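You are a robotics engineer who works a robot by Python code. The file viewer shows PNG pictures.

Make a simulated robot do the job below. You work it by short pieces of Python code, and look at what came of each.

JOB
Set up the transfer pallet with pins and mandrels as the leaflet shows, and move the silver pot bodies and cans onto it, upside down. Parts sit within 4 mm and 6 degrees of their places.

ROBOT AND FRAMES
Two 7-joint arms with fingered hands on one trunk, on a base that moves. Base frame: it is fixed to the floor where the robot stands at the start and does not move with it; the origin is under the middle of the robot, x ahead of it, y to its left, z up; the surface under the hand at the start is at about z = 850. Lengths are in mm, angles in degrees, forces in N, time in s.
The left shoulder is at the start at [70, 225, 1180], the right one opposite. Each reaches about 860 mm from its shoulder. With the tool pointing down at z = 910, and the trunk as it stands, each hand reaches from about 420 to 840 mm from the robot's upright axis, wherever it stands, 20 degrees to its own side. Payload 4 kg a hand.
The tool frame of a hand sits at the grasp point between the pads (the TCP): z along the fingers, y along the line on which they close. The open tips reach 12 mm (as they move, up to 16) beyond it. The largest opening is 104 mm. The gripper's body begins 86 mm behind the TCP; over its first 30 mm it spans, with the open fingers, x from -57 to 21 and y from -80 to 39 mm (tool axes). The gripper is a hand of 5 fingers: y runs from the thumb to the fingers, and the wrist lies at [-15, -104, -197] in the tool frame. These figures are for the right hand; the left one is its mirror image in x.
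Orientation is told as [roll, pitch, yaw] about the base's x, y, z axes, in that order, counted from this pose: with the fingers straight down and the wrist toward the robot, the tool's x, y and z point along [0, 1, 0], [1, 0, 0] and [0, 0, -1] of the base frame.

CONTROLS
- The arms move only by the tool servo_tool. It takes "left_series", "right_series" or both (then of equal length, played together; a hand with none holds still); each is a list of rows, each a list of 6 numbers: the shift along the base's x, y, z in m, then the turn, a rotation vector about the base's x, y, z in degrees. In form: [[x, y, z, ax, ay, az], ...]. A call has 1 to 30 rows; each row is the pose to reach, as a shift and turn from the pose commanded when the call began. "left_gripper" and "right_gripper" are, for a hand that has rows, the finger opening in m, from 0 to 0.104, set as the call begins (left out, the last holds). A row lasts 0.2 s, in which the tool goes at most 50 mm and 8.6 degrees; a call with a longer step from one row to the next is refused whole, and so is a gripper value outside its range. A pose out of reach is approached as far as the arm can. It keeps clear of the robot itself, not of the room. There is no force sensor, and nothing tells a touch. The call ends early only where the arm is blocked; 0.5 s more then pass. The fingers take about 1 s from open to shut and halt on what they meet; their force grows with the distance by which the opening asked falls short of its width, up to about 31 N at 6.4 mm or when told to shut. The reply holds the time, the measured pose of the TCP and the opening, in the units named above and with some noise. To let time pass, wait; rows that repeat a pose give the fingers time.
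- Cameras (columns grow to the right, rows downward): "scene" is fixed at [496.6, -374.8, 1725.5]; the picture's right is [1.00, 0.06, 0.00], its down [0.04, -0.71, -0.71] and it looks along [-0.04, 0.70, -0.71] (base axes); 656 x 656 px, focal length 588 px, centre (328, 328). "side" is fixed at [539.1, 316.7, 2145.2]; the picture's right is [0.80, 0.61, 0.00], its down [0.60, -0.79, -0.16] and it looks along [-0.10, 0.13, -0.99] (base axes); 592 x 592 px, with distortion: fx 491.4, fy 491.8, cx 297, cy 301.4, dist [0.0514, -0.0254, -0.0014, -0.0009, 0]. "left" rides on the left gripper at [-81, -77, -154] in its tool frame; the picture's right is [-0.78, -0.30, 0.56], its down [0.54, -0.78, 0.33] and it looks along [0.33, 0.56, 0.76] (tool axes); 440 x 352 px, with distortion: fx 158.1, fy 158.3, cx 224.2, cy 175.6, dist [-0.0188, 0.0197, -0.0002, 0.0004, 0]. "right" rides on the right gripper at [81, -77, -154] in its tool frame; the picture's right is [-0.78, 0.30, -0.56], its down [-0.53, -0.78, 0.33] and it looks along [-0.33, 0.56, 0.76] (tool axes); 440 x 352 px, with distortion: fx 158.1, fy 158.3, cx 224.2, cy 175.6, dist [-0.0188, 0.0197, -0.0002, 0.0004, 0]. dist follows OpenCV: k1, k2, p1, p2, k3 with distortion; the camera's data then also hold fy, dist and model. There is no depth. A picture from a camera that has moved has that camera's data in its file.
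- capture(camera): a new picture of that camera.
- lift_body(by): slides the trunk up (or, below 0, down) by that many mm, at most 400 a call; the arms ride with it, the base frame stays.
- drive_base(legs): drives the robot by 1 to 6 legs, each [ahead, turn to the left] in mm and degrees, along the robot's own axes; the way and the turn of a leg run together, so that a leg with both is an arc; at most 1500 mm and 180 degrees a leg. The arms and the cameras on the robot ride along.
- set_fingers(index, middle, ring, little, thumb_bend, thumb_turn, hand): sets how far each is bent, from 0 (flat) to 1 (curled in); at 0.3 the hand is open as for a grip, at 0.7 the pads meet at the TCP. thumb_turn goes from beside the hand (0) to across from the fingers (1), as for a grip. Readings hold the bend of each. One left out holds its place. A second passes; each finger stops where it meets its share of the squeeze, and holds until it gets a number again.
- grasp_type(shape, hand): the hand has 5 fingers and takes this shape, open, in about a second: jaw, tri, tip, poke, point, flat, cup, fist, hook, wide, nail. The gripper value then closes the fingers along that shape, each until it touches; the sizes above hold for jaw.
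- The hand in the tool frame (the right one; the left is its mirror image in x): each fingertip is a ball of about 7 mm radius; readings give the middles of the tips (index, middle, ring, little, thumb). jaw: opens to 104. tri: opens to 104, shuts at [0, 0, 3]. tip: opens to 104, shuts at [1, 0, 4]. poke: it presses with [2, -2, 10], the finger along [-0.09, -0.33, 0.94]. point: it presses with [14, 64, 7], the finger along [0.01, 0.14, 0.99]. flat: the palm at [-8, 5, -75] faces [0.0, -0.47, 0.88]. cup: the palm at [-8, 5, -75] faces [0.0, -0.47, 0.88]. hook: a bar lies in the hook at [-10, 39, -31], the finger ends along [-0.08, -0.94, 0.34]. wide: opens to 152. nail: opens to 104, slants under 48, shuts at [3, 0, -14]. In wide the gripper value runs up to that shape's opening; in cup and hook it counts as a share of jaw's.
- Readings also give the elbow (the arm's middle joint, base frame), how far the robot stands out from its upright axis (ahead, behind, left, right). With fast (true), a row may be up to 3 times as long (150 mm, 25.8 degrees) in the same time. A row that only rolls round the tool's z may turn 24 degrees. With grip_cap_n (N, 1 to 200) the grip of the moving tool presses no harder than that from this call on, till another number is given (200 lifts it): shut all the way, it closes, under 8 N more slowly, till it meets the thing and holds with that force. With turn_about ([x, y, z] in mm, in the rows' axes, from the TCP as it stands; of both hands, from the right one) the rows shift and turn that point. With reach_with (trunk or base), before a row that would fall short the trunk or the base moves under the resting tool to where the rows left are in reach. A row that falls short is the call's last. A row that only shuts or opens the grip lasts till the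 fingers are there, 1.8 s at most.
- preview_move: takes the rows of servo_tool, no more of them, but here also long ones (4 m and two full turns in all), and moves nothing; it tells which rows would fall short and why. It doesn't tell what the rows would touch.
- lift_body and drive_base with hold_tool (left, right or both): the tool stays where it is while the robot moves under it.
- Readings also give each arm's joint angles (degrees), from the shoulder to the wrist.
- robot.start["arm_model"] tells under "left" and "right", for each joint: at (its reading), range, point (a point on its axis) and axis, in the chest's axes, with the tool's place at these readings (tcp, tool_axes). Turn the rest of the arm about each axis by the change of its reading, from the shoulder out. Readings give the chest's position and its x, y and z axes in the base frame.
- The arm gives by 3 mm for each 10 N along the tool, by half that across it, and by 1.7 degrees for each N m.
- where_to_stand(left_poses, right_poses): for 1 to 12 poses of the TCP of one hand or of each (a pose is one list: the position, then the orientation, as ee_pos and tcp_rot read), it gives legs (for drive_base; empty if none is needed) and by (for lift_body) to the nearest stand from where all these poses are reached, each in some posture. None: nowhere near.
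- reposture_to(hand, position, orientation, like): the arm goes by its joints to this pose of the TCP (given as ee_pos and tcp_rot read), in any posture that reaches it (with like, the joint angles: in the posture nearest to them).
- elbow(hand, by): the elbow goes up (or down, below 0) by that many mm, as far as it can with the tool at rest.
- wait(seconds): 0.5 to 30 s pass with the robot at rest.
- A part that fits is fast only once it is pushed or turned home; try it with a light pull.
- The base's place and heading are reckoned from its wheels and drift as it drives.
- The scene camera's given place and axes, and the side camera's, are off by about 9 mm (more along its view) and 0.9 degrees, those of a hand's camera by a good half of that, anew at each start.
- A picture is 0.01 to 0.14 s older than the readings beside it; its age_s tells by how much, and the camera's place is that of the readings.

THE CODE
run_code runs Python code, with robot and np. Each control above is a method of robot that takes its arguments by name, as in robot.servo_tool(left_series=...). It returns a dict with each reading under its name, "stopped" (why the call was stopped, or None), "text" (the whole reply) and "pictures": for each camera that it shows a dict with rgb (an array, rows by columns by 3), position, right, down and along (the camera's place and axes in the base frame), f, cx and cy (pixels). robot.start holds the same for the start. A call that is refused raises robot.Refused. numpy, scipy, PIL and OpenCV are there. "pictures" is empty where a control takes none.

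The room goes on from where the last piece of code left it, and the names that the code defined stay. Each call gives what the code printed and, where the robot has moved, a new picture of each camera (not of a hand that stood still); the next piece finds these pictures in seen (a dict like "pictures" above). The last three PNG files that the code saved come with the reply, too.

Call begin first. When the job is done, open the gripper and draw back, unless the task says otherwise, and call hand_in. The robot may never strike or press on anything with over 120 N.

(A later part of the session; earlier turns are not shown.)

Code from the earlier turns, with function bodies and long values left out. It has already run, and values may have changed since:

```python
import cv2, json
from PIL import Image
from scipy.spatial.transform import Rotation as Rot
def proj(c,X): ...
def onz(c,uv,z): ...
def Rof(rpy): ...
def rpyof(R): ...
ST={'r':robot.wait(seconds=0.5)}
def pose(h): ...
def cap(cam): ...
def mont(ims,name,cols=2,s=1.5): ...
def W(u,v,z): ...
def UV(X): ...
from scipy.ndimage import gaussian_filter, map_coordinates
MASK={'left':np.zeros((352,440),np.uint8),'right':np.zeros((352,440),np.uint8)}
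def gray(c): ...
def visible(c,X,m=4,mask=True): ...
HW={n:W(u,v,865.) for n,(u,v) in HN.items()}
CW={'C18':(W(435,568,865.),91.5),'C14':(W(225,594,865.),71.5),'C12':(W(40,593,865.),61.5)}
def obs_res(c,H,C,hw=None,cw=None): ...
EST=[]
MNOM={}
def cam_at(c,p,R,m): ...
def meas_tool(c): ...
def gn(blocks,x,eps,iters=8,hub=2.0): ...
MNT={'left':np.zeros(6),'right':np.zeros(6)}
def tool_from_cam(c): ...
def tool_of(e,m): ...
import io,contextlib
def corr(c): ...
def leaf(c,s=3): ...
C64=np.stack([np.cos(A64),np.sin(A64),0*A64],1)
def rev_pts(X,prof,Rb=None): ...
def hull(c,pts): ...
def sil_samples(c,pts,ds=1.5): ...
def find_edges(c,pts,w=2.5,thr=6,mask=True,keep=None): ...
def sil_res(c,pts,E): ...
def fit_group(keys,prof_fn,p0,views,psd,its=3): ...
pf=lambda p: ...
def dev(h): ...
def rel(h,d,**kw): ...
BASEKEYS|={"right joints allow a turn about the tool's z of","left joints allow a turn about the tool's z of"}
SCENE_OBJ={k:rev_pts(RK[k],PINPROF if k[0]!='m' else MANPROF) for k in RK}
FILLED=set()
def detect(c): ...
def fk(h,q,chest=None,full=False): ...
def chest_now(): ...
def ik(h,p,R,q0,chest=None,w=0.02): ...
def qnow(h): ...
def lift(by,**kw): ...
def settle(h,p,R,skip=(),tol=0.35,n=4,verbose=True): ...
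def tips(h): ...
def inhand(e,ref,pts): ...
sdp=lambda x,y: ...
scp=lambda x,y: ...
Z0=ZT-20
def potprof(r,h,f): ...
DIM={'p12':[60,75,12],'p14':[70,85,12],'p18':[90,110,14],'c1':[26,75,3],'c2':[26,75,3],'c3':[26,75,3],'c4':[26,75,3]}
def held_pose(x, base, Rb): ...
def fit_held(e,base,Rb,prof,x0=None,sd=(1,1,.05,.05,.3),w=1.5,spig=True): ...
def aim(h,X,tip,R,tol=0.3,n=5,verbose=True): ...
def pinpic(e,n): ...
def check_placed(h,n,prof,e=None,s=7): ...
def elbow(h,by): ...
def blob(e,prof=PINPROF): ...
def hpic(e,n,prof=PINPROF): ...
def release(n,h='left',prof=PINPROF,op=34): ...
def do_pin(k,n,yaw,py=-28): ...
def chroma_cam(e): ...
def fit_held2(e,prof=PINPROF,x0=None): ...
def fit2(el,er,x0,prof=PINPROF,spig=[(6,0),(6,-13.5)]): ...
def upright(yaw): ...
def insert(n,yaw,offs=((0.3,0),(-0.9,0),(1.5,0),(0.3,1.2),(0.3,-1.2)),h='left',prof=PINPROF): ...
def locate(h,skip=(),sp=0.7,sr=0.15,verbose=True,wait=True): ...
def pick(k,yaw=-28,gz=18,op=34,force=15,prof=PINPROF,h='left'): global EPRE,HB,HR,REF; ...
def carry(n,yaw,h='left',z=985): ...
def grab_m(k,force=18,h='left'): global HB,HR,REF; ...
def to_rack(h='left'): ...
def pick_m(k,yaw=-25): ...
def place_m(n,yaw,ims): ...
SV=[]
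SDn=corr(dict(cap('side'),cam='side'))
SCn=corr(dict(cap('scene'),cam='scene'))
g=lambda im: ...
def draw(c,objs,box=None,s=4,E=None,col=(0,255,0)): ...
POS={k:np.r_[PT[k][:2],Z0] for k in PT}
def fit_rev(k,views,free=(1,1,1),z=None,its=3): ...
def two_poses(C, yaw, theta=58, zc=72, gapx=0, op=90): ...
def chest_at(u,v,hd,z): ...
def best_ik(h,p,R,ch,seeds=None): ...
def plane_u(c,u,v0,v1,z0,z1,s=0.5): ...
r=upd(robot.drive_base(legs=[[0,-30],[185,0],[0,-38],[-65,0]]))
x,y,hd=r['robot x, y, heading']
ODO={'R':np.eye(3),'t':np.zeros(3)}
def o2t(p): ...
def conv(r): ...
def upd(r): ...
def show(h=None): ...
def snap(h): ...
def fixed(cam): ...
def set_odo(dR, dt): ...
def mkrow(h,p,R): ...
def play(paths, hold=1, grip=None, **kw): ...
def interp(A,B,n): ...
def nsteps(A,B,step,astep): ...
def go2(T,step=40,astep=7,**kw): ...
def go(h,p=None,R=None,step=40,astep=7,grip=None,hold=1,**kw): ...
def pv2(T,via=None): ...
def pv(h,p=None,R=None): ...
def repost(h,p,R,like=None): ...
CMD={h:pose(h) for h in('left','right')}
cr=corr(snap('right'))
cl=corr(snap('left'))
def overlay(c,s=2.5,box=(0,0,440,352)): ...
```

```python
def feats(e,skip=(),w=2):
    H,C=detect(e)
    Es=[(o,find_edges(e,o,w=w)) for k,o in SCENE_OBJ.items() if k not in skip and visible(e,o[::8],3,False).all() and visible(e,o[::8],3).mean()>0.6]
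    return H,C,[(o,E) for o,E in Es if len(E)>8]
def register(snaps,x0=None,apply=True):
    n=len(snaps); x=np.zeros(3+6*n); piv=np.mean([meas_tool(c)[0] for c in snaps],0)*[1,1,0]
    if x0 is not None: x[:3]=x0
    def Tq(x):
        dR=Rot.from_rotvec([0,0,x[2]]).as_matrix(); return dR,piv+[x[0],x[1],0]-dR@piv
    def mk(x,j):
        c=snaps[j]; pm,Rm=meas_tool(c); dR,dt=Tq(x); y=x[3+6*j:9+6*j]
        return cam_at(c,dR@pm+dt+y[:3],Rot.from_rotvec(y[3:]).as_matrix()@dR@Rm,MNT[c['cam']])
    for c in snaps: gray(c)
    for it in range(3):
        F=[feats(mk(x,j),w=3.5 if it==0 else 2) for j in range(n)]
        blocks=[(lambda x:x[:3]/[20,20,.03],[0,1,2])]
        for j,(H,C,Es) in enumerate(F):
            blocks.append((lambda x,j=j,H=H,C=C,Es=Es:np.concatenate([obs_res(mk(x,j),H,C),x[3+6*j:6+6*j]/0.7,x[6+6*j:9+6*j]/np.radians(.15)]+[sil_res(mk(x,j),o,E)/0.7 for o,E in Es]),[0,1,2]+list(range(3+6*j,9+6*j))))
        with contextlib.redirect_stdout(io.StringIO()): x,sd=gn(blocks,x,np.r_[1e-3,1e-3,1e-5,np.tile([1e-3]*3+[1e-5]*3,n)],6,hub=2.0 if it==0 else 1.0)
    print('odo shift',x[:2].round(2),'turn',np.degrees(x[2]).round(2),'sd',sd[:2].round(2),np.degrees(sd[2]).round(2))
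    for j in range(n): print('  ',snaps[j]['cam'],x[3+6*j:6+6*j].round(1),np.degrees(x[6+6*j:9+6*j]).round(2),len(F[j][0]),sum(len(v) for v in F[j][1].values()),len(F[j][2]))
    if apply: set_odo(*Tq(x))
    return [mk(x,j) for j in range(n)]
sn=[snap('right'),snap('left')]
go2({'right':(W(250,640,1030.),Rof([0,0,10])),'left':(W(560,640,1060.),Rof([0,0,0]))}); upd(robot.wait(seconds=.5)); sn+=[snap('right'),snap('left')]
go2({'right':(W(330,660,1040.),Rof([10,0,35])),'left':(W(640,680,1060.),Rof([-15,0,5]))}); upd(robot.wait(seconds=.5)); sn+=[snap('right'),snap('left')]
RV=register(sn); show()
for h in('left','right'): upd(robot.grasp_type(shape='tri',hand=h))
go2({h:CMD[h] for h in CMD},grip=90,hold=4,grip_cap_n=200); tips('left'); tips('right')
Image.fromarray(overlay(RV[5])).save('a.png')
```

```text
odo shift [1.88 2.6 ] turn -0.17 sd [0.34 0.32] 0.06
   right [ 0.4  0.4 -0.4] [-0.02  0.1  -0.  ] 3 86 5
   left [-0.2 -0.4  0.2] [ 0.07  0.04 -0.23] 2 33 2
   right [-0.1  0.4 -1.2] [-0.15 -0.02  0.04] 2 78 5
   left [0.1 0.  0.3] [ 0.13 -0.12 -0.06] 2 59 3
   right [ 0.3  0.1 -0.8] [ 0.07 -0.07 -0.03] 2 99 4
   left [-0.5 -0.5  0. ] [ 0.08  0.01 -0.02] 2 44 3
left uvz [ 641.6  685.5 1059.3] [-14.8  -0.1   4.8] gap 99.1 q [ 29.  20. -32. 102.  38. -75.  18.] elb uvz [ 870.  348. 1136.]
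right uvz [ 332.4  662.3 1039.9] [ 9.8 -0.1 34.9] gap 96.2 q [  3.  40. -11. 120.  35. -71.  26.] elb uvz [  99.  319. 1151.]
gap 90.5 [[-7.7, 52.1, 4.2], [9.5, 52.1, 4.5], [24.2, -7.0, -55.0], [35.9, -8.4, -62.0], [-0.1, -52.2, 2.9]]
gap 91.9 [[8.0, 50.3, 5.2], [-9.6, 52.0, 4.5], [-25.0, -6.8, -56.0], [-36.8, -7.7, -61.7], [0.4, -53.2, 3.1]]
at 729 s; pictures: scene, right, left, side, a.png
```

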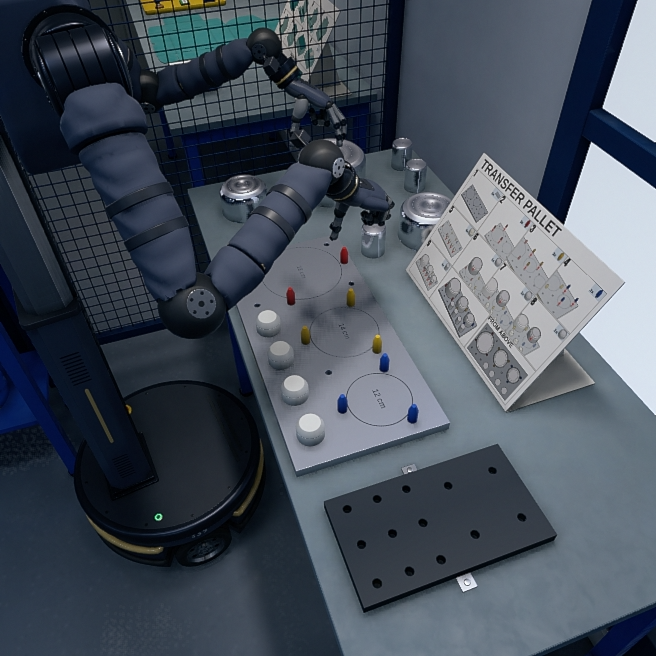

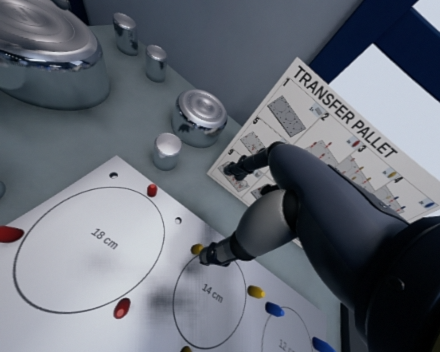

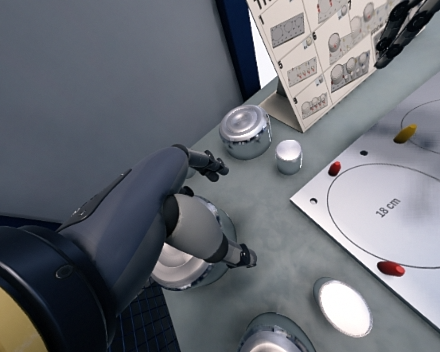

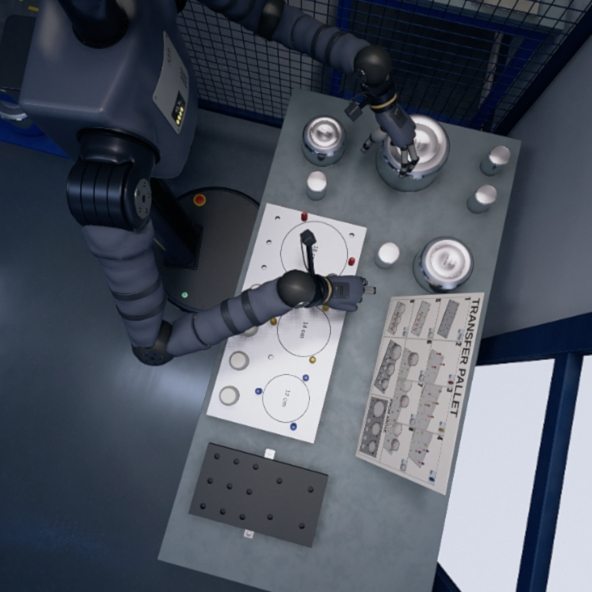

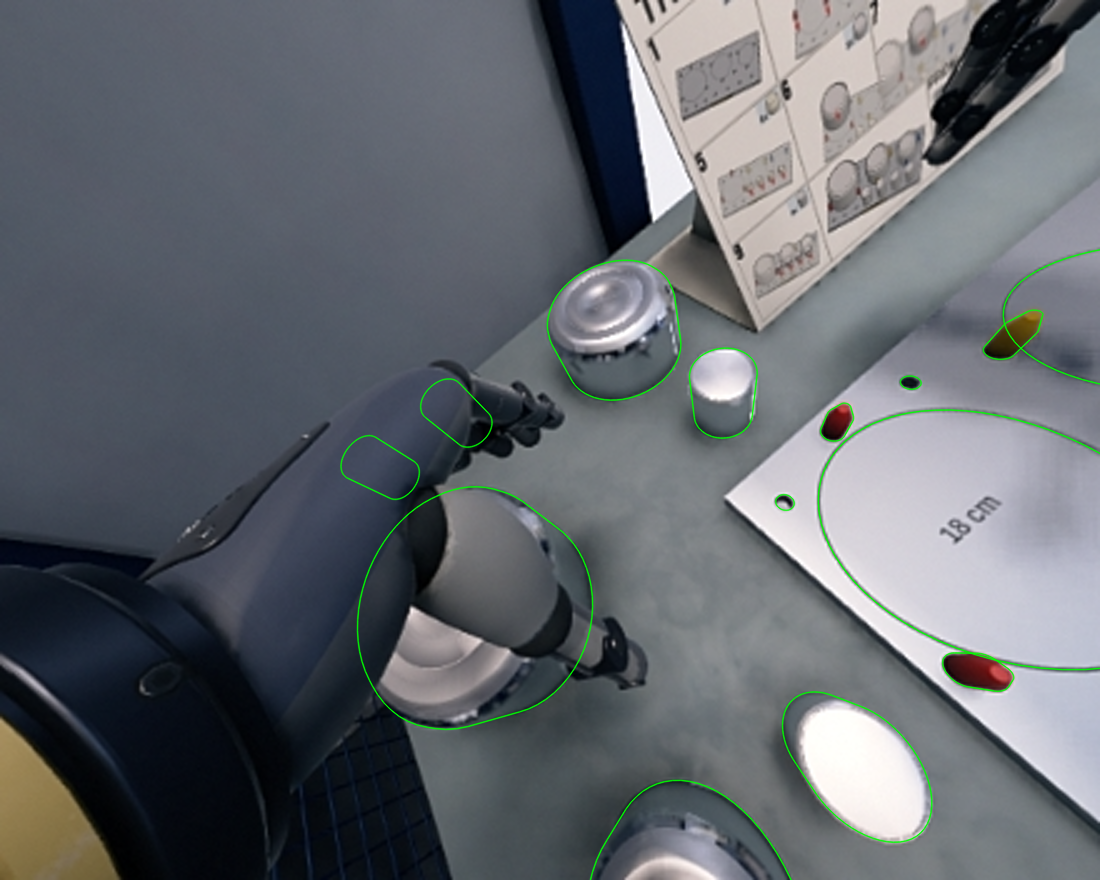

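```python
go2({h:(CMD[h][0]+[0,0,90],CMD[h][1]) for h in CMD}); lift(-70); show()
YP,YQ=35,25
Tp=two_poses(POS['p18']+[0,0,130],YP,gapx=15); Tq=two_poses(CW['C18'][0]+[0,0,110],YQ,gapx=15)
print(pv2(Tq)[:200]); go2(Tq); show()
def spacing():
    a,b=pose('left')[0],pose('right')[0]; return np.linalg.norm(a-b)-np.linalg.norm(CMD['left'][0]-CMD['right'][0])
print(pv2(Tp)[:200])
for s in np.linspace(0,1,5)[1:]:
    go2(two_poses((CW['C18'][0]+[0,0,110])*(1-s)+s*(POS['p18']+[0,0,130]),YQ+(YP-YQ)*s,gapx=15),step=20); print(round(spacing(),1),dev('left'),dev('right')); show()
```

```text
left uvz [ 640.   681.9 1080.4] [-14.8  -0.1   4.8] gap 90.5 q [ 37.  20. -30. 108.  42. -87.  24.] elb uvz [ 874.  385. 1095.]
right uvz [ 332.5  663.1 1062.1] [ 9.8 -0.1 34.9] gap 91.9 q [ 13.  43.  -8. 127.  43. -84.  32.] elb uvz [  89.  364. 1105.]
every row is in reach
left fingertips at the last pose, as now bent (base frame): [[366.0, 730.0, 1055.0], [362.0, 738.0, 1041.0], [282.0, 761.0, 1058.0], [276.0, 771.0, 1053.0], [272.0, 684.0, 1049.0
left uvz [ 538.6  568.5 1051. ] [-58.2   0.   28.3] gap 90.5 q [ -4.  12. -24. 128.  32. -58.  50.] elb uvz [ 808.  186. 1005.]
right uvz [ 333.5  576.4 1051. ] [58.4  0.2 21.5] gap 91.9 q [-25.  25.  24. 128.  78. -60.  23.] elb uvz [ 140.  171. 1059.]
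every row is in reach
left fingertips at the last pose, as now bent (base frame): [[393.0, 1102.0, 1055.0], [387.0, 1109.0, 1041.0], [304.0, 1118.0, 1058.0], [296.0, 1127.0, 1053.0], [307.0, 1041.0, 1
0.9 [-0.7  1.4  0.1 -0.1 -0.1  0.2] [-0.9  0.3 -0.1  0.1  0.  -0.1]
left uvz [ 620.6  610.1 1050.9] [-58.1   0.   30.9] gap 90.5 q [  1.  21. -15. 123.  47. -55.  46.] elb uvz [ 860.  206. 1021.]
right uvz [ 416.7  627.3 1050.7] [58.1  0.  24.1] gap 91.9 q [-10.  23.   7. 125.  62. -59.  34.] elb uvz [ 169.  248. 1030.]
-0.3 [-2.3 -0.2  2.2 -0.1  0.  -0.2] [-0.2  1.4  1.6  0.3  0.1 -0. ]
left uvz [ 700.8  650.  1053. ] [-58.1   0.1  33. ] gap 90.5 q [  6.  28.  -9. 114.  60. -54.  39.] elb uvz [ 907.  228. 1042.]
right uvz [ 499.5  679.2 1052.4] [58.3  0.  26.7] gap 91.9 q [  5.  16.  -6. 115.  51. -61.  37.] elb uvz [ 222.  322. 1018.]
-2.7 [ 0.4 -0.6 -0.1 -0.3  0.   0.2] [-2.2  1.   1.   0.1  0.4 -0.2]
left uvz [ 780.4  694.4 1050.7] [-58.2   0.2  35.9] gap 90.5 q [ 12.  32.  -5. 101.  71. -54.  30.] elb uvz [ 927.  254. 1060.]
right uvz [ 582.1  728.  1051.8] [58.3  0.3 29. ] gap 91.9 q [ 19.  13. -19. 101.  47. -55.  42.] elb uvz [ 255.  390. 1033.]
-0.4 [ 1.5 -0.2  1.  -0.2 -0.   0.2] [ 0.3 -0.6  0.8  0.1  0.2 -0.1]
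left uvz [ 861.   737.5 1051.8] [-58.2   0.1  38.4] gap 90.5 q [ 21.  34.  -3.  84.  80. -56.  19.] elb uvz [ 942.  292. 1088.]
right uvz [ 662.1  780.4 1051.6] [58.2  0.1 31.6] gap 91.9 q [ 37.  12. -37.  81.  51. -42.  47.] elb uvz [ 271.  472. 1080.]
at 740 s; pictures: scene, right, left, side
```

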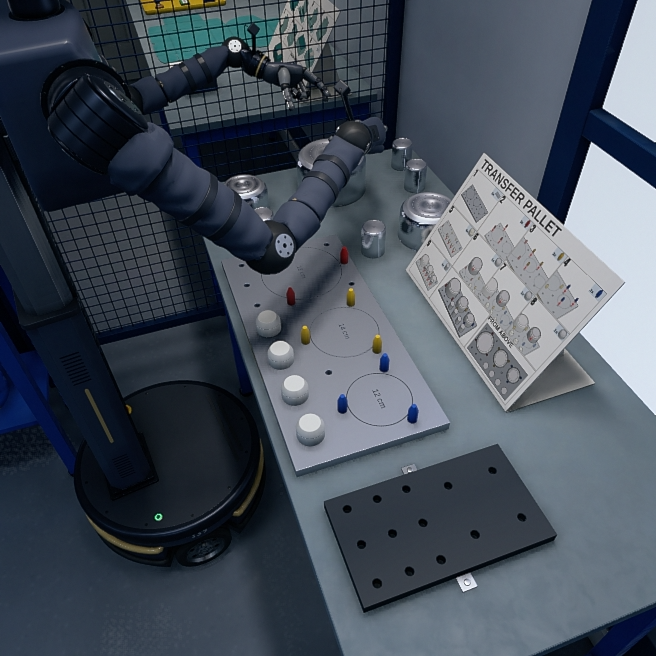

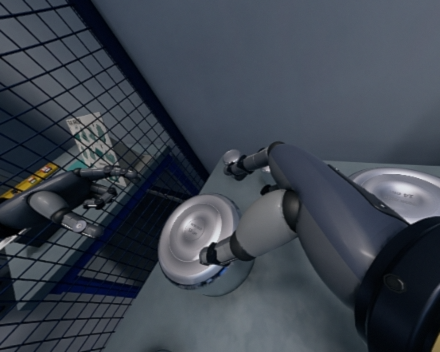

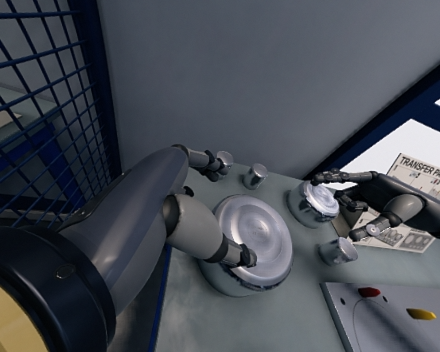

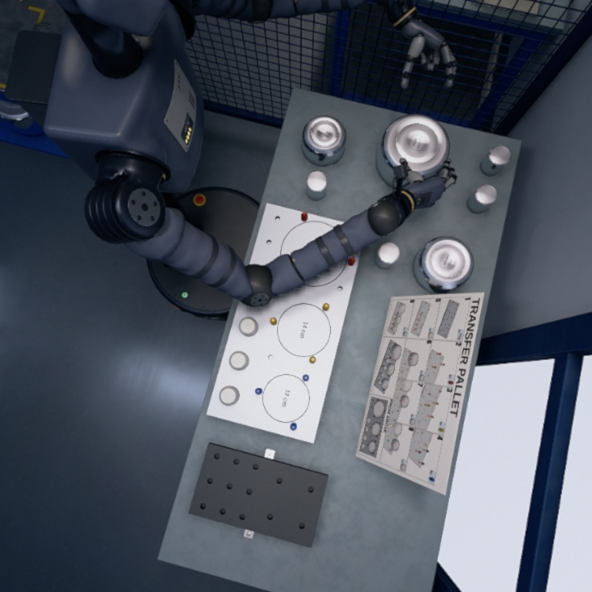

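```python
upd(robot.wait(seconds=.5)); cl,cr=corr(snap('left')),corr(snap('right'))
x=fit_rev('p18',[cl,cr,SDn,SV[0],SV[2]],free=(0,0,0)); POS['p18'][:2]=x[:2]
go2(two_poses(POS['p18']+[0,0,60],YP,gapx=15),step=20); show()
go2(two_poses(POS['p18'],YP,gapx=15),step=15); show(); print(dev('left'),dev('right'))
upd(robot.wait(seconds=.5)); cl,cr=corr(snap('left')),corr(snap('right'))
o=rev_pts(POS['p18'],potprof(*DIM['p18']))
mont([draw(cl,[o],box=(170,110,400,330),s=2.8),draw(cr,[o],box=(50,110,280,330),s=2.8)],'a.png',2,1)
```

```text
p18 [409.4 994.8  90.  105.2  25. ] [762.4 759. ] sd [0.07 0.08 0.02 0.12 0.02] 5
left uvz [862.2 738.  980.8] [-58.2   0.1  38.4] gap 90.5 q [ 19.  29.  -3.  74.  83. -53.   6.] elb uvz [ 922.  290. 1068.]
right uvz [664.3 779.1 980. ] [58.2  0.1 31.5] gap 91.9 q [ 34.  10. -39.  72.  58. -33.  36.] elb uvz [ 281.  461. 1068.]
dev right [-1.6 -2.1 30.6  4.9 -3.9 -1.1]
dev left [-5.  -3.1  4.7  0.1 -0.3  0.2]
left uvz [860.9 730.9 925.5] [-58.1  -0.3  38.4] gap 90.5 q [ 20.  25.  -2.  63.  87. -52.  -7.] elb uvz [ 903.  298. 1058.]
right uvz [661.5 778.5 951.4] [60.2 -5.9 30.5] gap 93.6 q [ 32.   8. -39.  64.  72. -24.  16.] elb uvz [ 291.  452. 1063.]
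[-5.  -3.1  4.7  0.1 -0.3  0.2] [-1.6 -2.1 30.6  4.9 -3.9 -1.1]
at 744 s; pictures: scene, right, left, side, a.png
```

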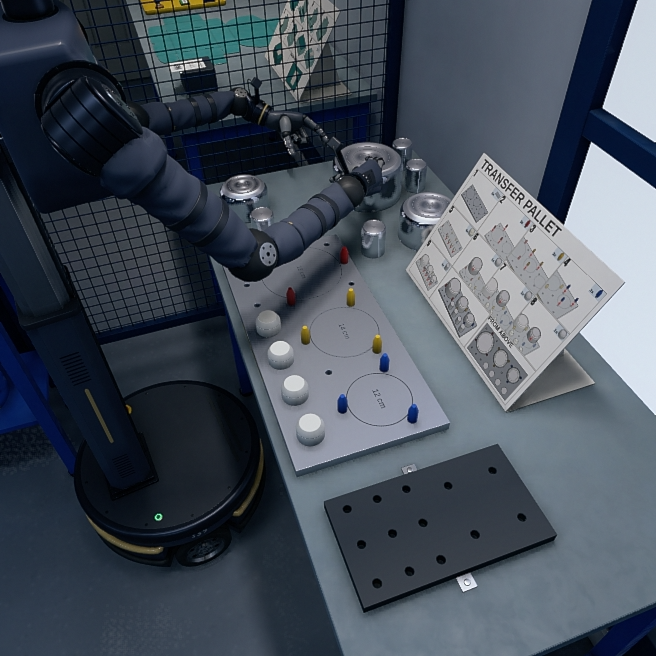

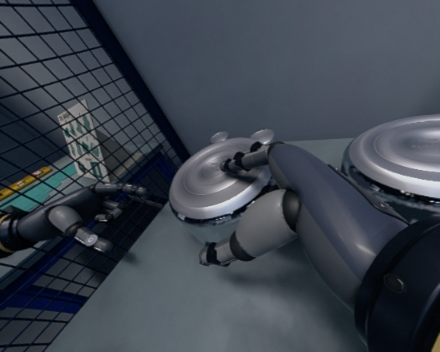

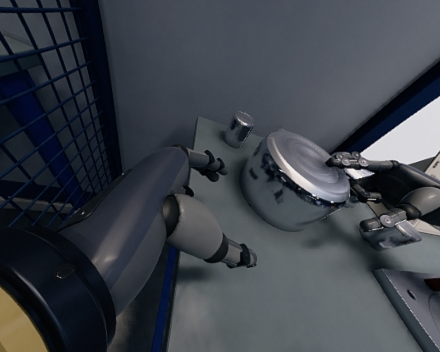

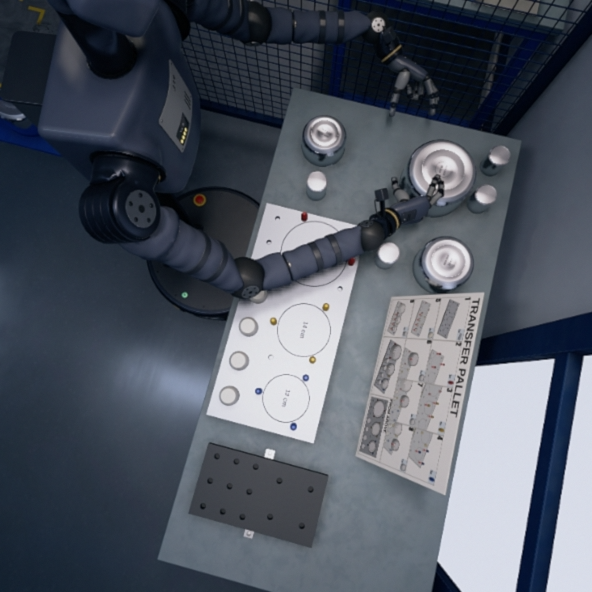

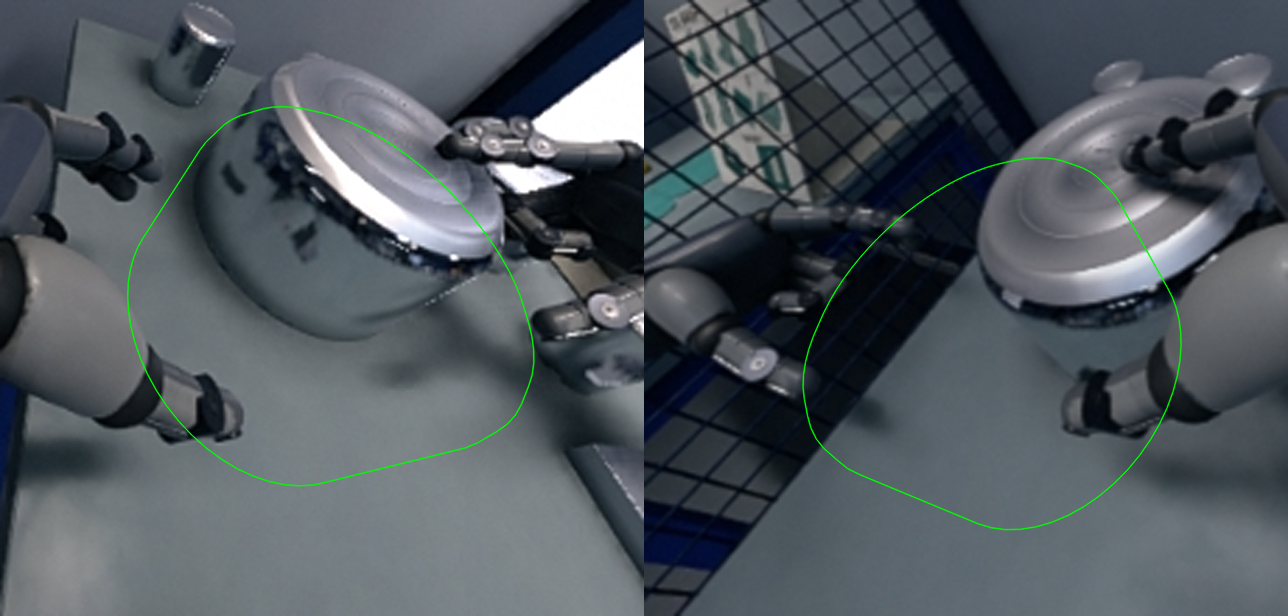

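```python
tips('left'); tips('right'); print(ST['r']['chest position'])
sdn=corr(dict(seen['side'],cam='side')); scn=corr(dict(seen['scene'],cam='scene'))
old=POS['p18'].copy(); X=onz(sdn,np.array([441,171.]),Z0+108); print(UV(X))
POS['p18'][:2]=X[:2]
x=fit_rev('p18',[cl,cr,sdn,scn],free=(0,0,0),its=5); POS['p18'][:2]=x[:2]
objs=[rev_pts(POS[k],potprof(*DIM[k])) for k in POS]
a=draw(sdn,objs+[rev_pts(old,potprof(*DIM['p18']))],box=(350,50,530,300),s=4.5)
for h in CMD:
    p,R=pose(h)
    for t in ST['r'][h+'_fingertips']:
        q=p+R@t; print(h,UV(q).round(),'r old',np.linalg.norm((q-old)[:2]).round(),'r new',np.linalg.norm((q-POS['p18'])[:2]).round())
        cv2.circle(a,tuple(((proj(sdn,q)-[350,50]+.5)*4.5).astype(int).tolist()),4,(255,0,0),-1)
Image.fromarray(a).save('a.png')
Image.fromarray(draw(cl,objs,box=(170,90,440,330),s=4)).save('b.png')
```

```text
gap 90.5 [[-7.7, 52.1, 4.2], [9.5, 52.1, 4.5], [24.2, -7.0, -55.0], [35.9, -8.4, -62.0], [-0.1, -52.2, 2.9]]
gap 94.1 [[14.7, 51.7, 5.1], [6.2, 53.9, 3.0], [-25.0, -6.8, -56.0], [-36.8, -7.7, -61.7], [0.4, -53.2, 3.1]]
[np.float64(-56.1099683744764), np.float64(529.9947253316774), np.float64(1332.0999999999997)]
[701.11439983 835.58836236 958.7813172 ]
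p18 [502.5 969.8  90.  108.   25. ] [703.7 835.4] sd [0.12 0.14 0.02 0.02 0.02] 3
left [868. 783. 930.] r old 108.0 r new 172.0
left [876. 781. 916.] r old 116.0 r new 181.0
left [916. 708. 934.] r old 162.0 r new 248.0
left [927. 704. 928.] r old 174.0 r new 260.0
left [844. 682. 924.] r old 112.0 r new 208.0
right [680. 827. 967.] r old 107.0 r new 25.0
right [674. 831. 961.] r old 114.0 r new 30.0
right [600. 780. 957.] r old 164.0 r new 117.0
right [589. 781. 949.] r old 174.0 r new 126.0
right [657. 726. 945.] r old 110.0 r new 118.0
at 744 s; pictures: a.png, b.png
```

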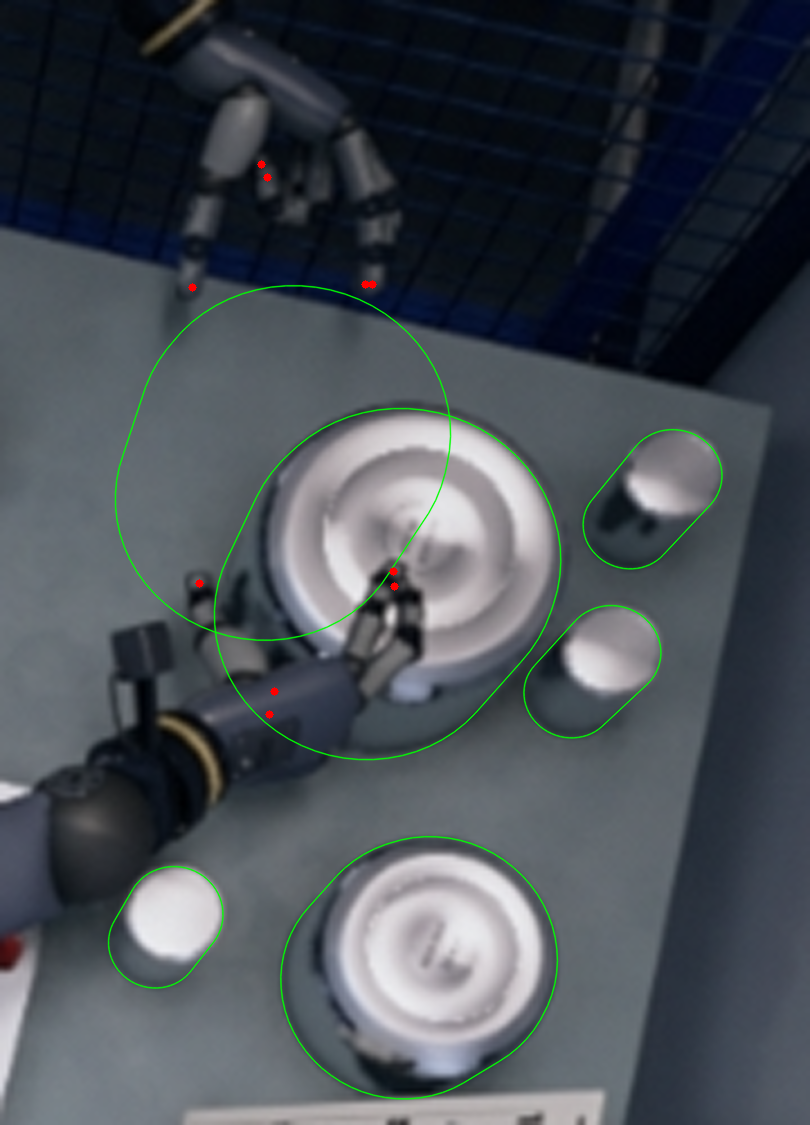

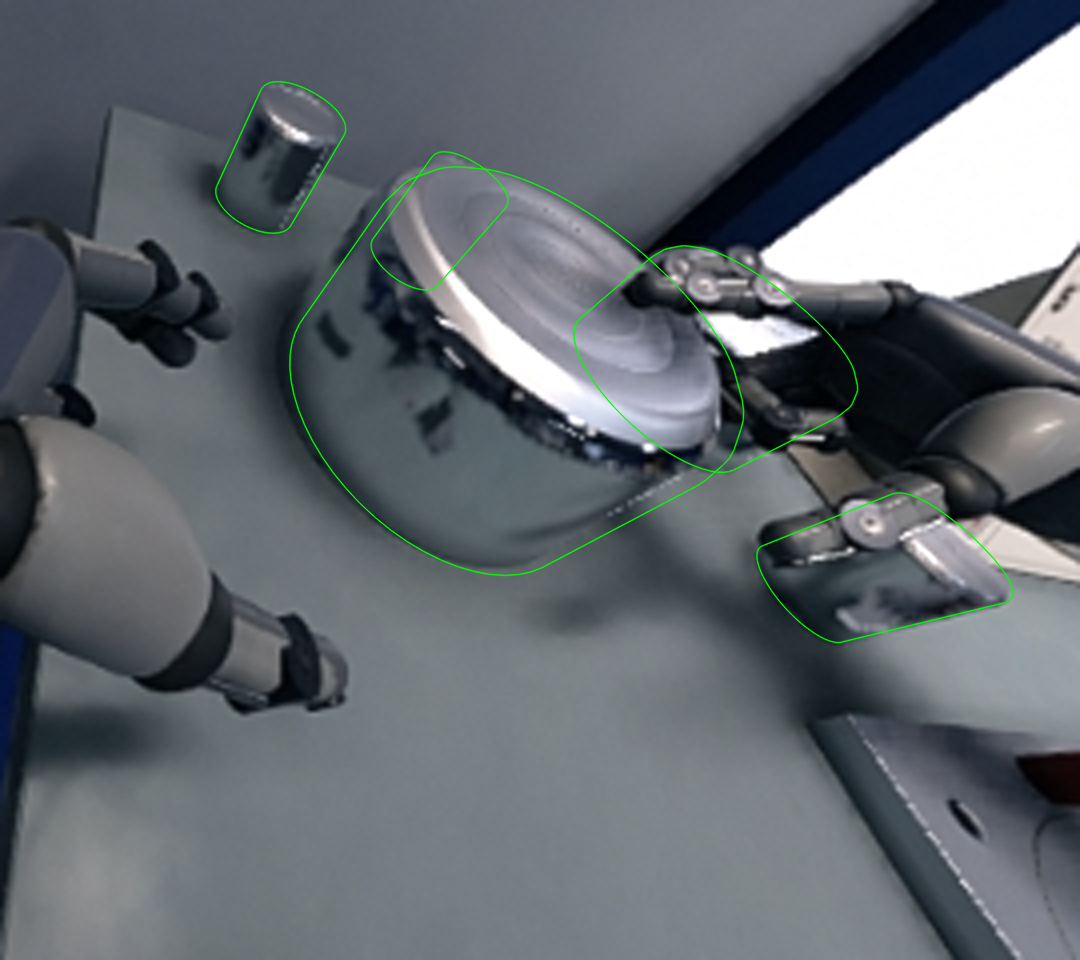

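```python
go2({h:(CMD[h][0]+[0,0,50],CMD[h][1]) for h in CMD},step=10); print(dev('left'),dev('right')); tips('right')
go2({h:(CMD[h][0]+[0,0,80],CMD[h][1]) for h in CMD},step=25)
go('right',W(400,640,1080.),[30,0,25]); show(); tips('right')
upd(robot.wait(seconds=.5)); cl,cr=corr(snap('left')),corr(snap('right')); sdn,scn=fixed('side'),fixed('scene')
for k in POS:
    x=fit_rev(k,[cl,cr,sdn,scn],free=(0,0,0),its=4); print('   moved',(x[:2]-POS[k][:2]).round(1))
    if k=='p18': POS[k][:2]=x[:2]
objs=[rev_pts(POS[k],potprof(*DIM[k])) for k in POS]
Image.fromarray(draw(sdn,objs,s=4)).save('a.png'); Image.fromarray(overlay(cr)).save('b.png')
```

```text
[ 0.9  0.3 -0.8 -0.3 -0.1  0.2] [ 0.6 -1.7  2.5  0.7 -0.4 -0.2]
gap 92.0 [[7.6, 49.7, 5.7], [-11.0, 51.6, 4.3], [-25.0, -6.8, -56.0], [-36.8, -7.7, -61.7], [0.4, -53.2, 3.1]]
left uvz [ 862.6  736.7 1050.7] [-58.2   0.1  38.4] gap 90.5 q [ 21.  33.  -2.  84.  80. -57.  19.] elb uvz [ 943.  289. 1081.]
right uvz [ 402.   638.7 1079.2] [30.1  0.  24.7] gap 92.0 q [ 15.  55. -22. 133.  45. -66.  66.] elb uvz [  46.  364. 1147.]
gap 92.0 [[7.6, 49.7, 5.7], [-9.1, 52.2, 4.0], [-25.0, -6.8, -56.0], [-36.8, -7.7, -61.7], [0.4, -53.2, 3.1]]
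p12 [195.3 888.   60.   72.   16. ] [745.6 520.2] sd [0.15 0.17 0.02 0.02 0.02] 2
   moved [ 0.1 -0.1]
p18 [502.8 975.7  89.8 108.   25. ] [709. 838.] sd [0.1  0.11 0.06 0.02 0.02] 4
   moved [0.3 5.9]
p14 [651.5 795.   70.   84.   19. ] [485.1 906.2] sd [0.11 0.12 0.02 0.02 0.02] 4
   moved [ 0.2 -0.3]
c1 [257.  770.3  27.4  72.    3. ] [613.3 532.3] sd [0.09 0.11 0.02 0.02 0.02] 3
   moved [-1.5 -0.7]
c2 [520.7 727.1  27.4  72.    3. ] [472.5 759.3] sd [0.11 0.13 0.02 0.02 0.02] 4
   moved [-0.2 -0.6]
c3 [ 631.1 1004.7   27.4   72.     3. ] [686.7 967.6] sd [0.15 0.17 0.02 0.02 0.02] 4
   moved [ 0.4 -0.1]
c4 [ 598.6 1114.9   27.4   72.     3. ] [801.  979.7] sd [0.16 0.22 0.02 0.02 0.02] 3
   moved [ 0.  -0.1]
at 752 s; pictures: scene, right, left, side, a.png, b.png
```

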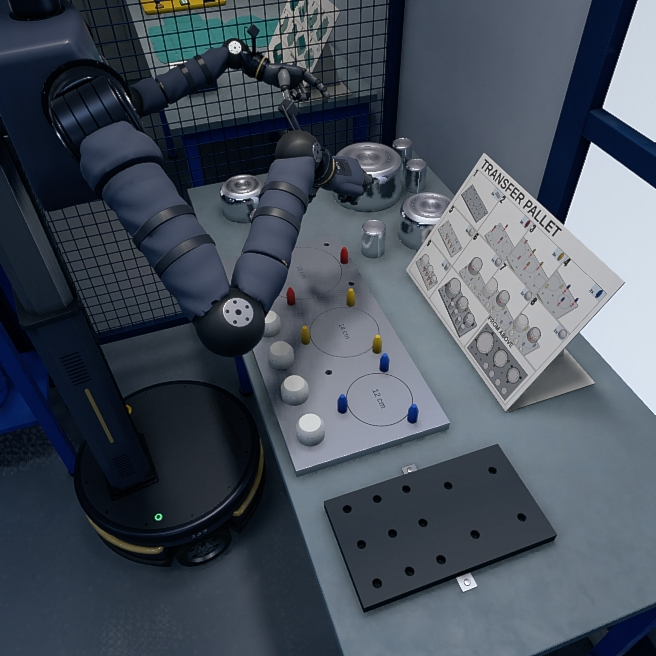

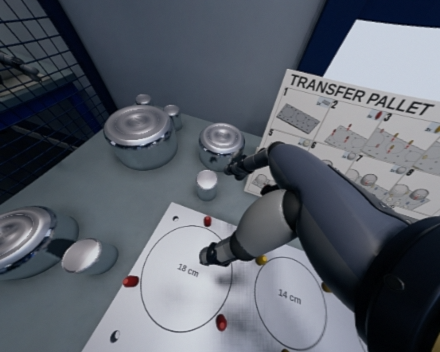

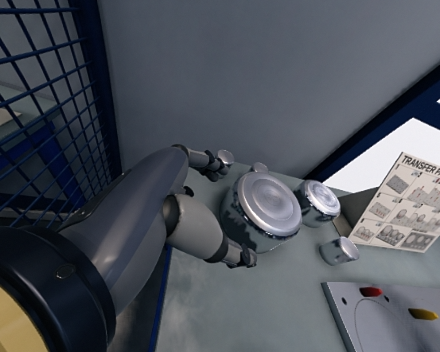

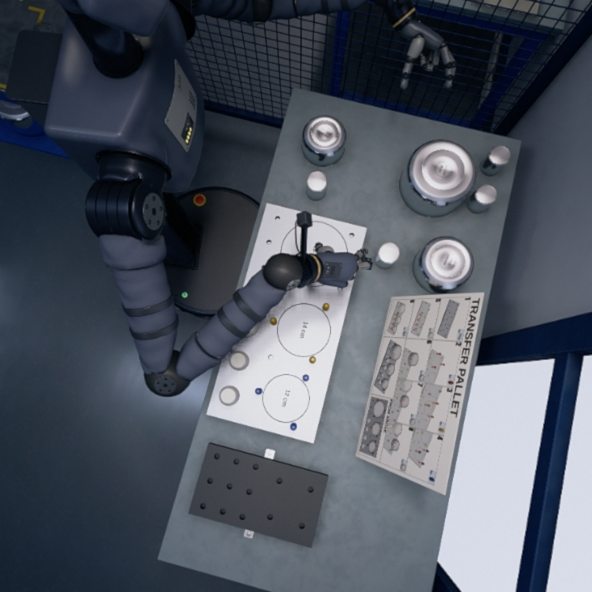

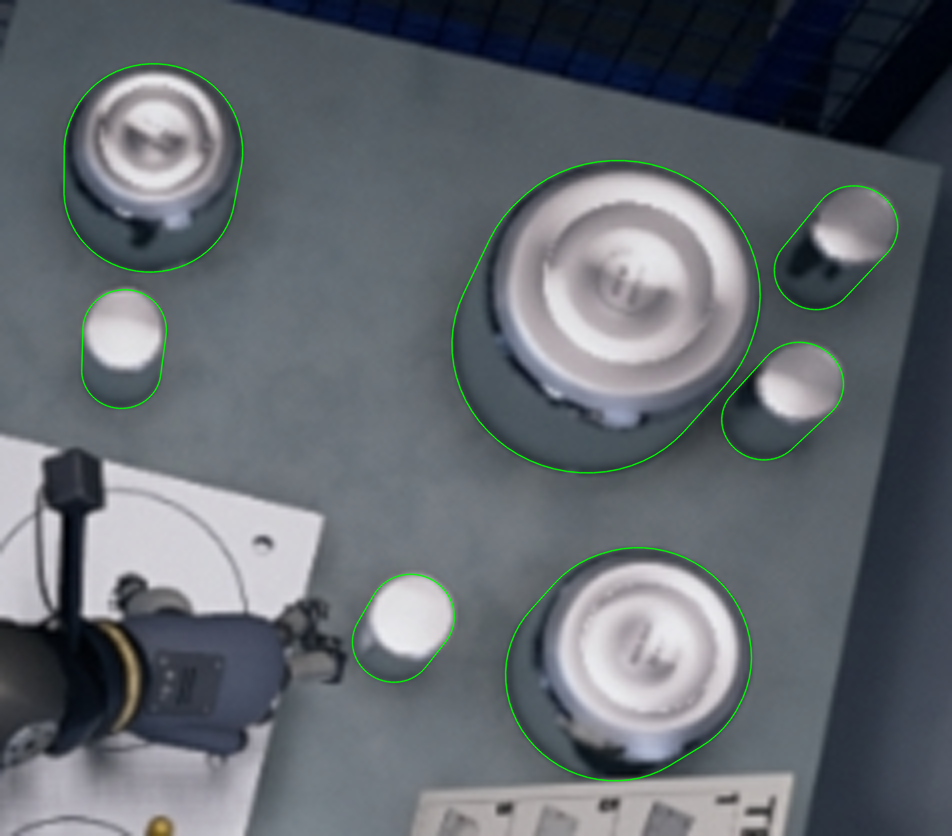

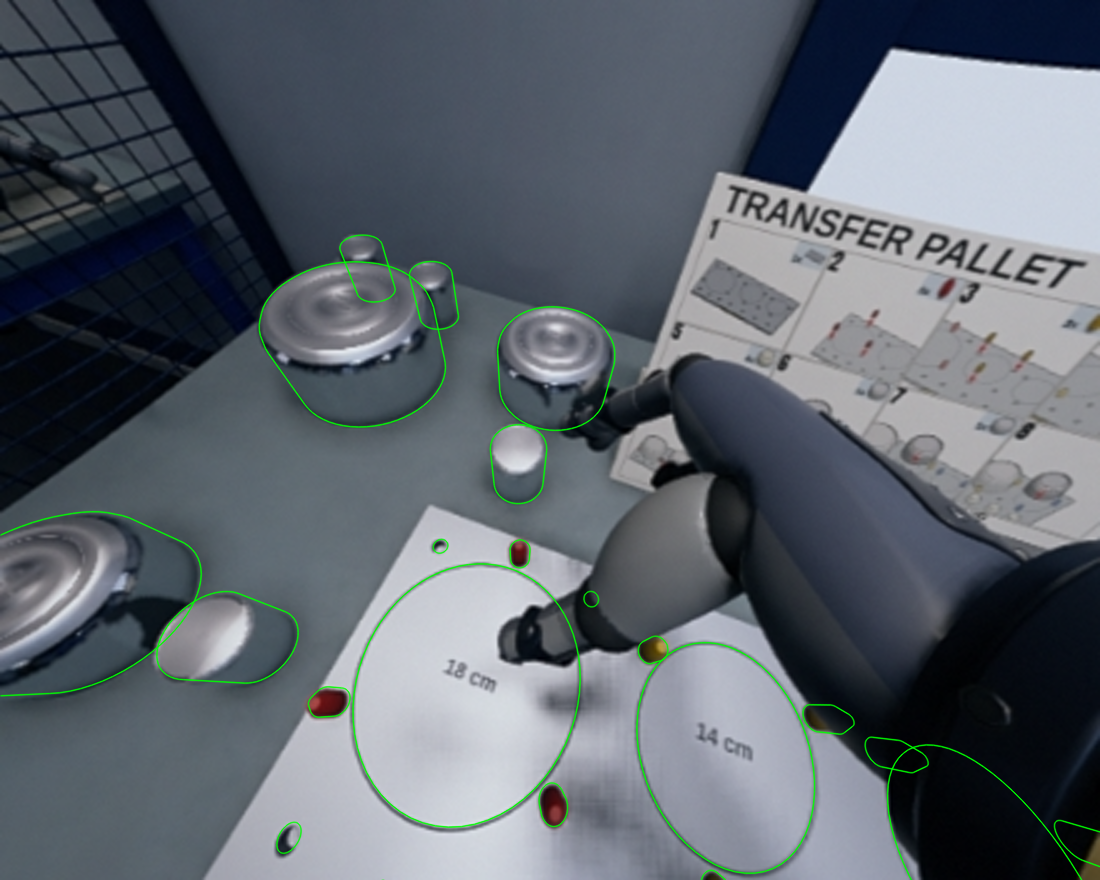

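```python
def still(k,cams,tol=3,quiet=False):
    # is the part still where I think it is? share of its outline that is found there
    o=rev_pts(POS[k],potprof(*DIM[k])); out=[]
    for c in cams:
        E=find_edges(c,o,w=3,thr=10); 
        if len(E)>10: out.append(float((np.abs(sil_res(c,o,E))<1.0).mean()))
    if not quiet: print('outline match',k,np.round(out,2))
    return max(out)
C=POS['p18']
go('left',C+[0,0,200],[0,0,25],grip=50); show('left')
go('left',C+[0,0,140],step=20); upd(robot.wait(seconds=.5))
if still('p18',[corr(snap('left')),fixed('side')])>0.6:
    go('left',C+[0,0,124],step=8); z0=dev('left')[2]; print(dev('left'))
    for i in range(7):
        rel('left',[0,0,-2.5],step=3); d=dev('left'); print(CMD['left'][0][2].round(1),d)
        if d[2]-z0>3.5: break
tips('left')
```

```text
left uvz [ 710.1  837.9 1052. ] [ 0.   0.1 25.3] gap 48.6 q [ 56.  14. -44.  72.  26. -77.  30.] elb uvz [ 849.  463. 1166.]
outline match p18 [0.43 0.6 ]
gap 48.6 [[-7.8, 30.9, 3.6], [9.4, 32.1, 4.2], [24.2, -7.0, -55.0], [35.9, -8.4, -62.0], [-0.2, -33.0, 3.1]]
at 756 s; pictures: scene, left, side
```

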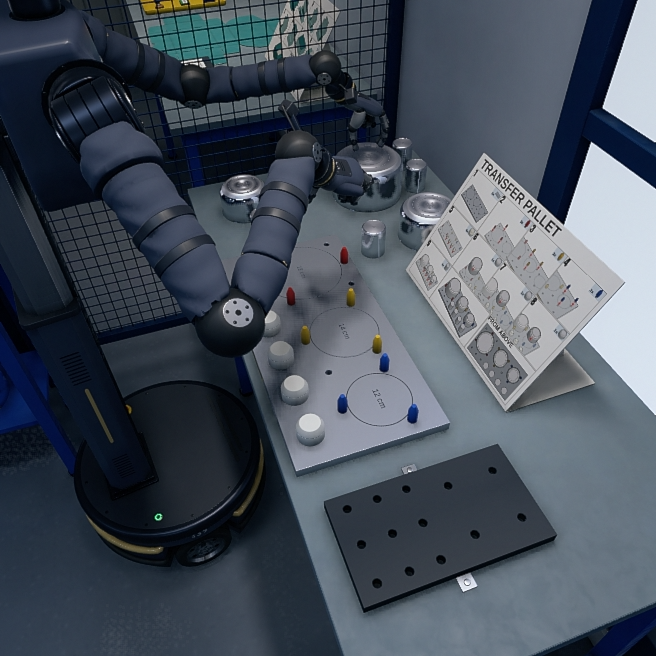

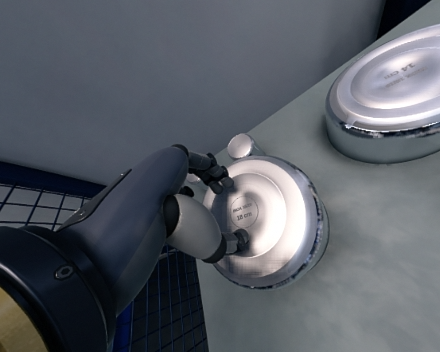

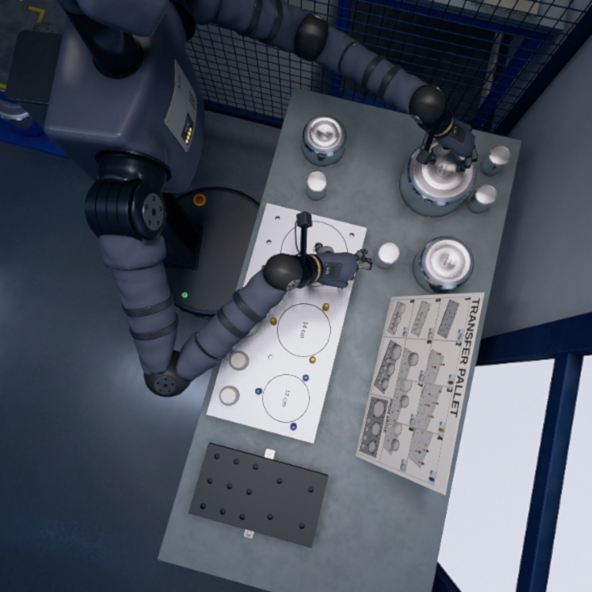

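```python
cl=corr(snap('left')); Image.fromarray(draw(cl,[rev_pts(POS['p18'],potprof(*DIM['p18']))],s=5)).save('a.png')
go('left',C+[0,0,126],step=8); z0=dev('left')[2]; print(dev('left'))
for i in range(8):
    rel('left',[0,0,-2.5],step=3); d=dev('left'); print(CMD['left'][0][2].round(1),d)
    if d[2]-z0>4: break
tips('left')
```

```text
[ 1.3  0.7 -1.5 -0.   0.1  0.3]
974.3 [-0.8 -1.3 -0.4 -0.   0.1  0.3]
971.8 [ 0.6 -1.   0.  -0.   0.1  0.3]
969.3 [-1.6  0.1 -0.8 -0.   0.1  0.3]
966.8 [-0.1  0.5  0.7  0.   0.   0.3]
964.3 [-0.   0.6  2.9 -0.  -0.2  0.2]
gap 48.8 [[-7.8, 30.9, 3.6], [9.4, 32.1, 4.2], [24.2, -7.0, -55.0], [35.9, -8.4, -62.0], [-0.2, -33.0, 3.1]]
at 760 s; pictures: scene, left, side, a.png
```

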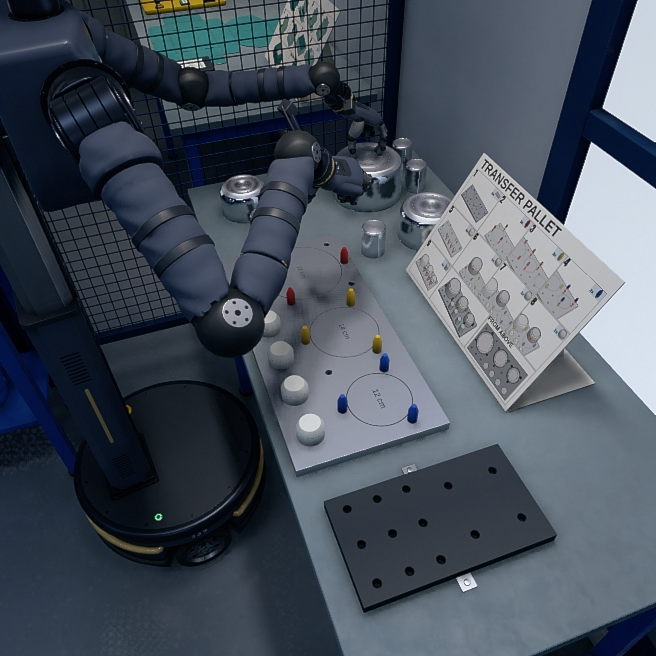

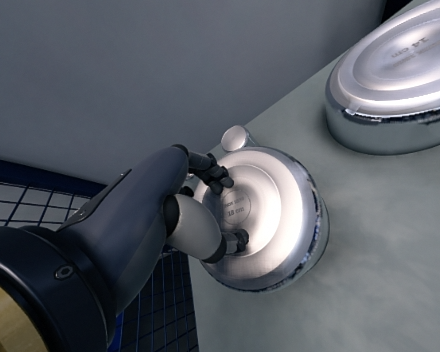

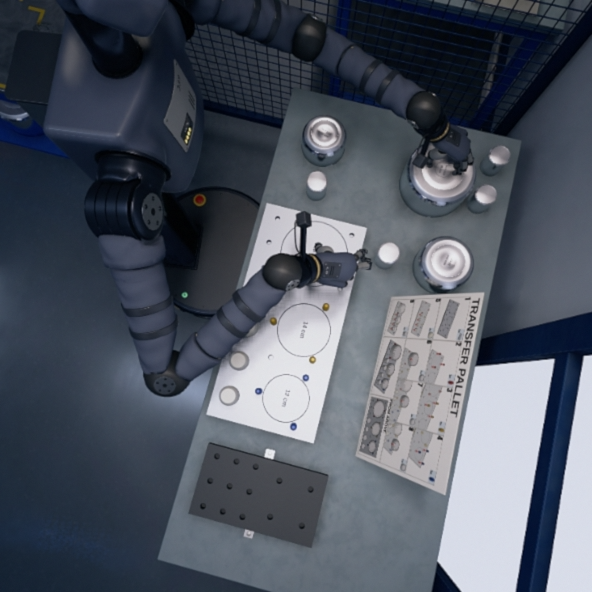

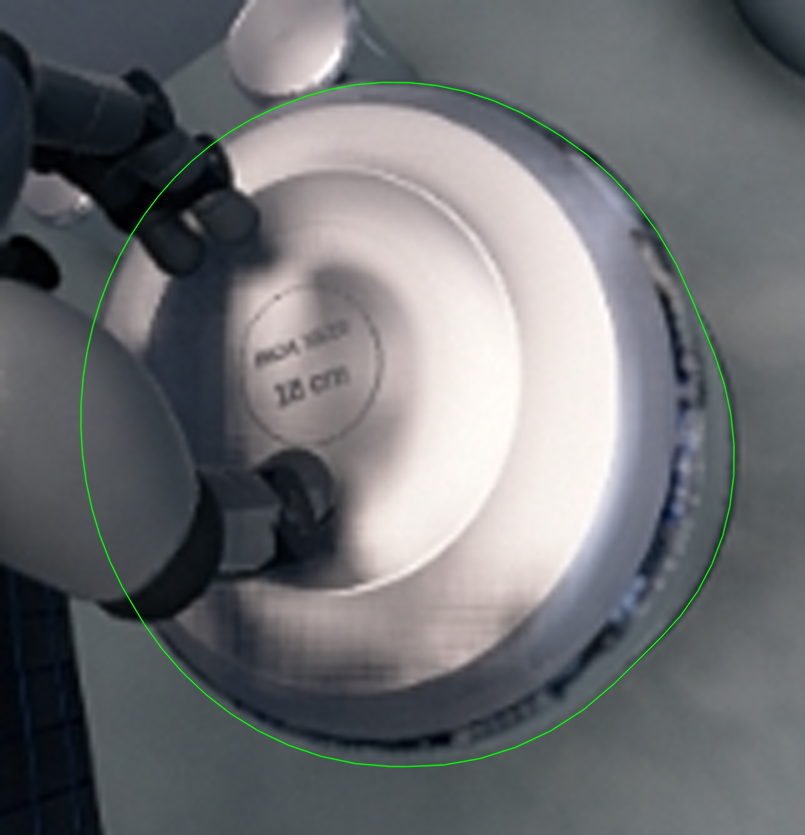

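```python
rel('left',[0,0,-1.5],step=3)
D=W(750-709,762-838,0.)
rel('left',D*0.3,step=5); print(dev('left')); tips('left')
upd(robot.wait(seconds=.5)); cl=corr(snap('left')); cr=corr(snap('right')); sdn=fixed('side')
P0=POS['p18'].copy(); POS['p18']=P0+D*0.27
x=fit_rev('p18',[cl,cr,sdn],free=(0,0,0),its=5); POS['p18'][:2]=x[:2]
Image.fromarray(draw(cl,[rev_pts(POS['p18'],potprof(*DIM['p18']))],s=5)).save('a.png')
```

```text
[ 2.9 -0.   3.7  0.  -0.3  0.2]
gap 51.1 [[-9.1, 32.7, 4.5], [8.9, 31.9, 4.3], [24.2, -7.0, -55.0], [35.9, -8.4, -62.0], [-0.2, -34.2, 3.0]]
p18 [481.5 979.9  90.  108.   25. ] [721.  819.9] sd [0.15 0.13 0.02 0.02 0.02] 3
at 762 s; pictures: scene, left, side, a.png
```

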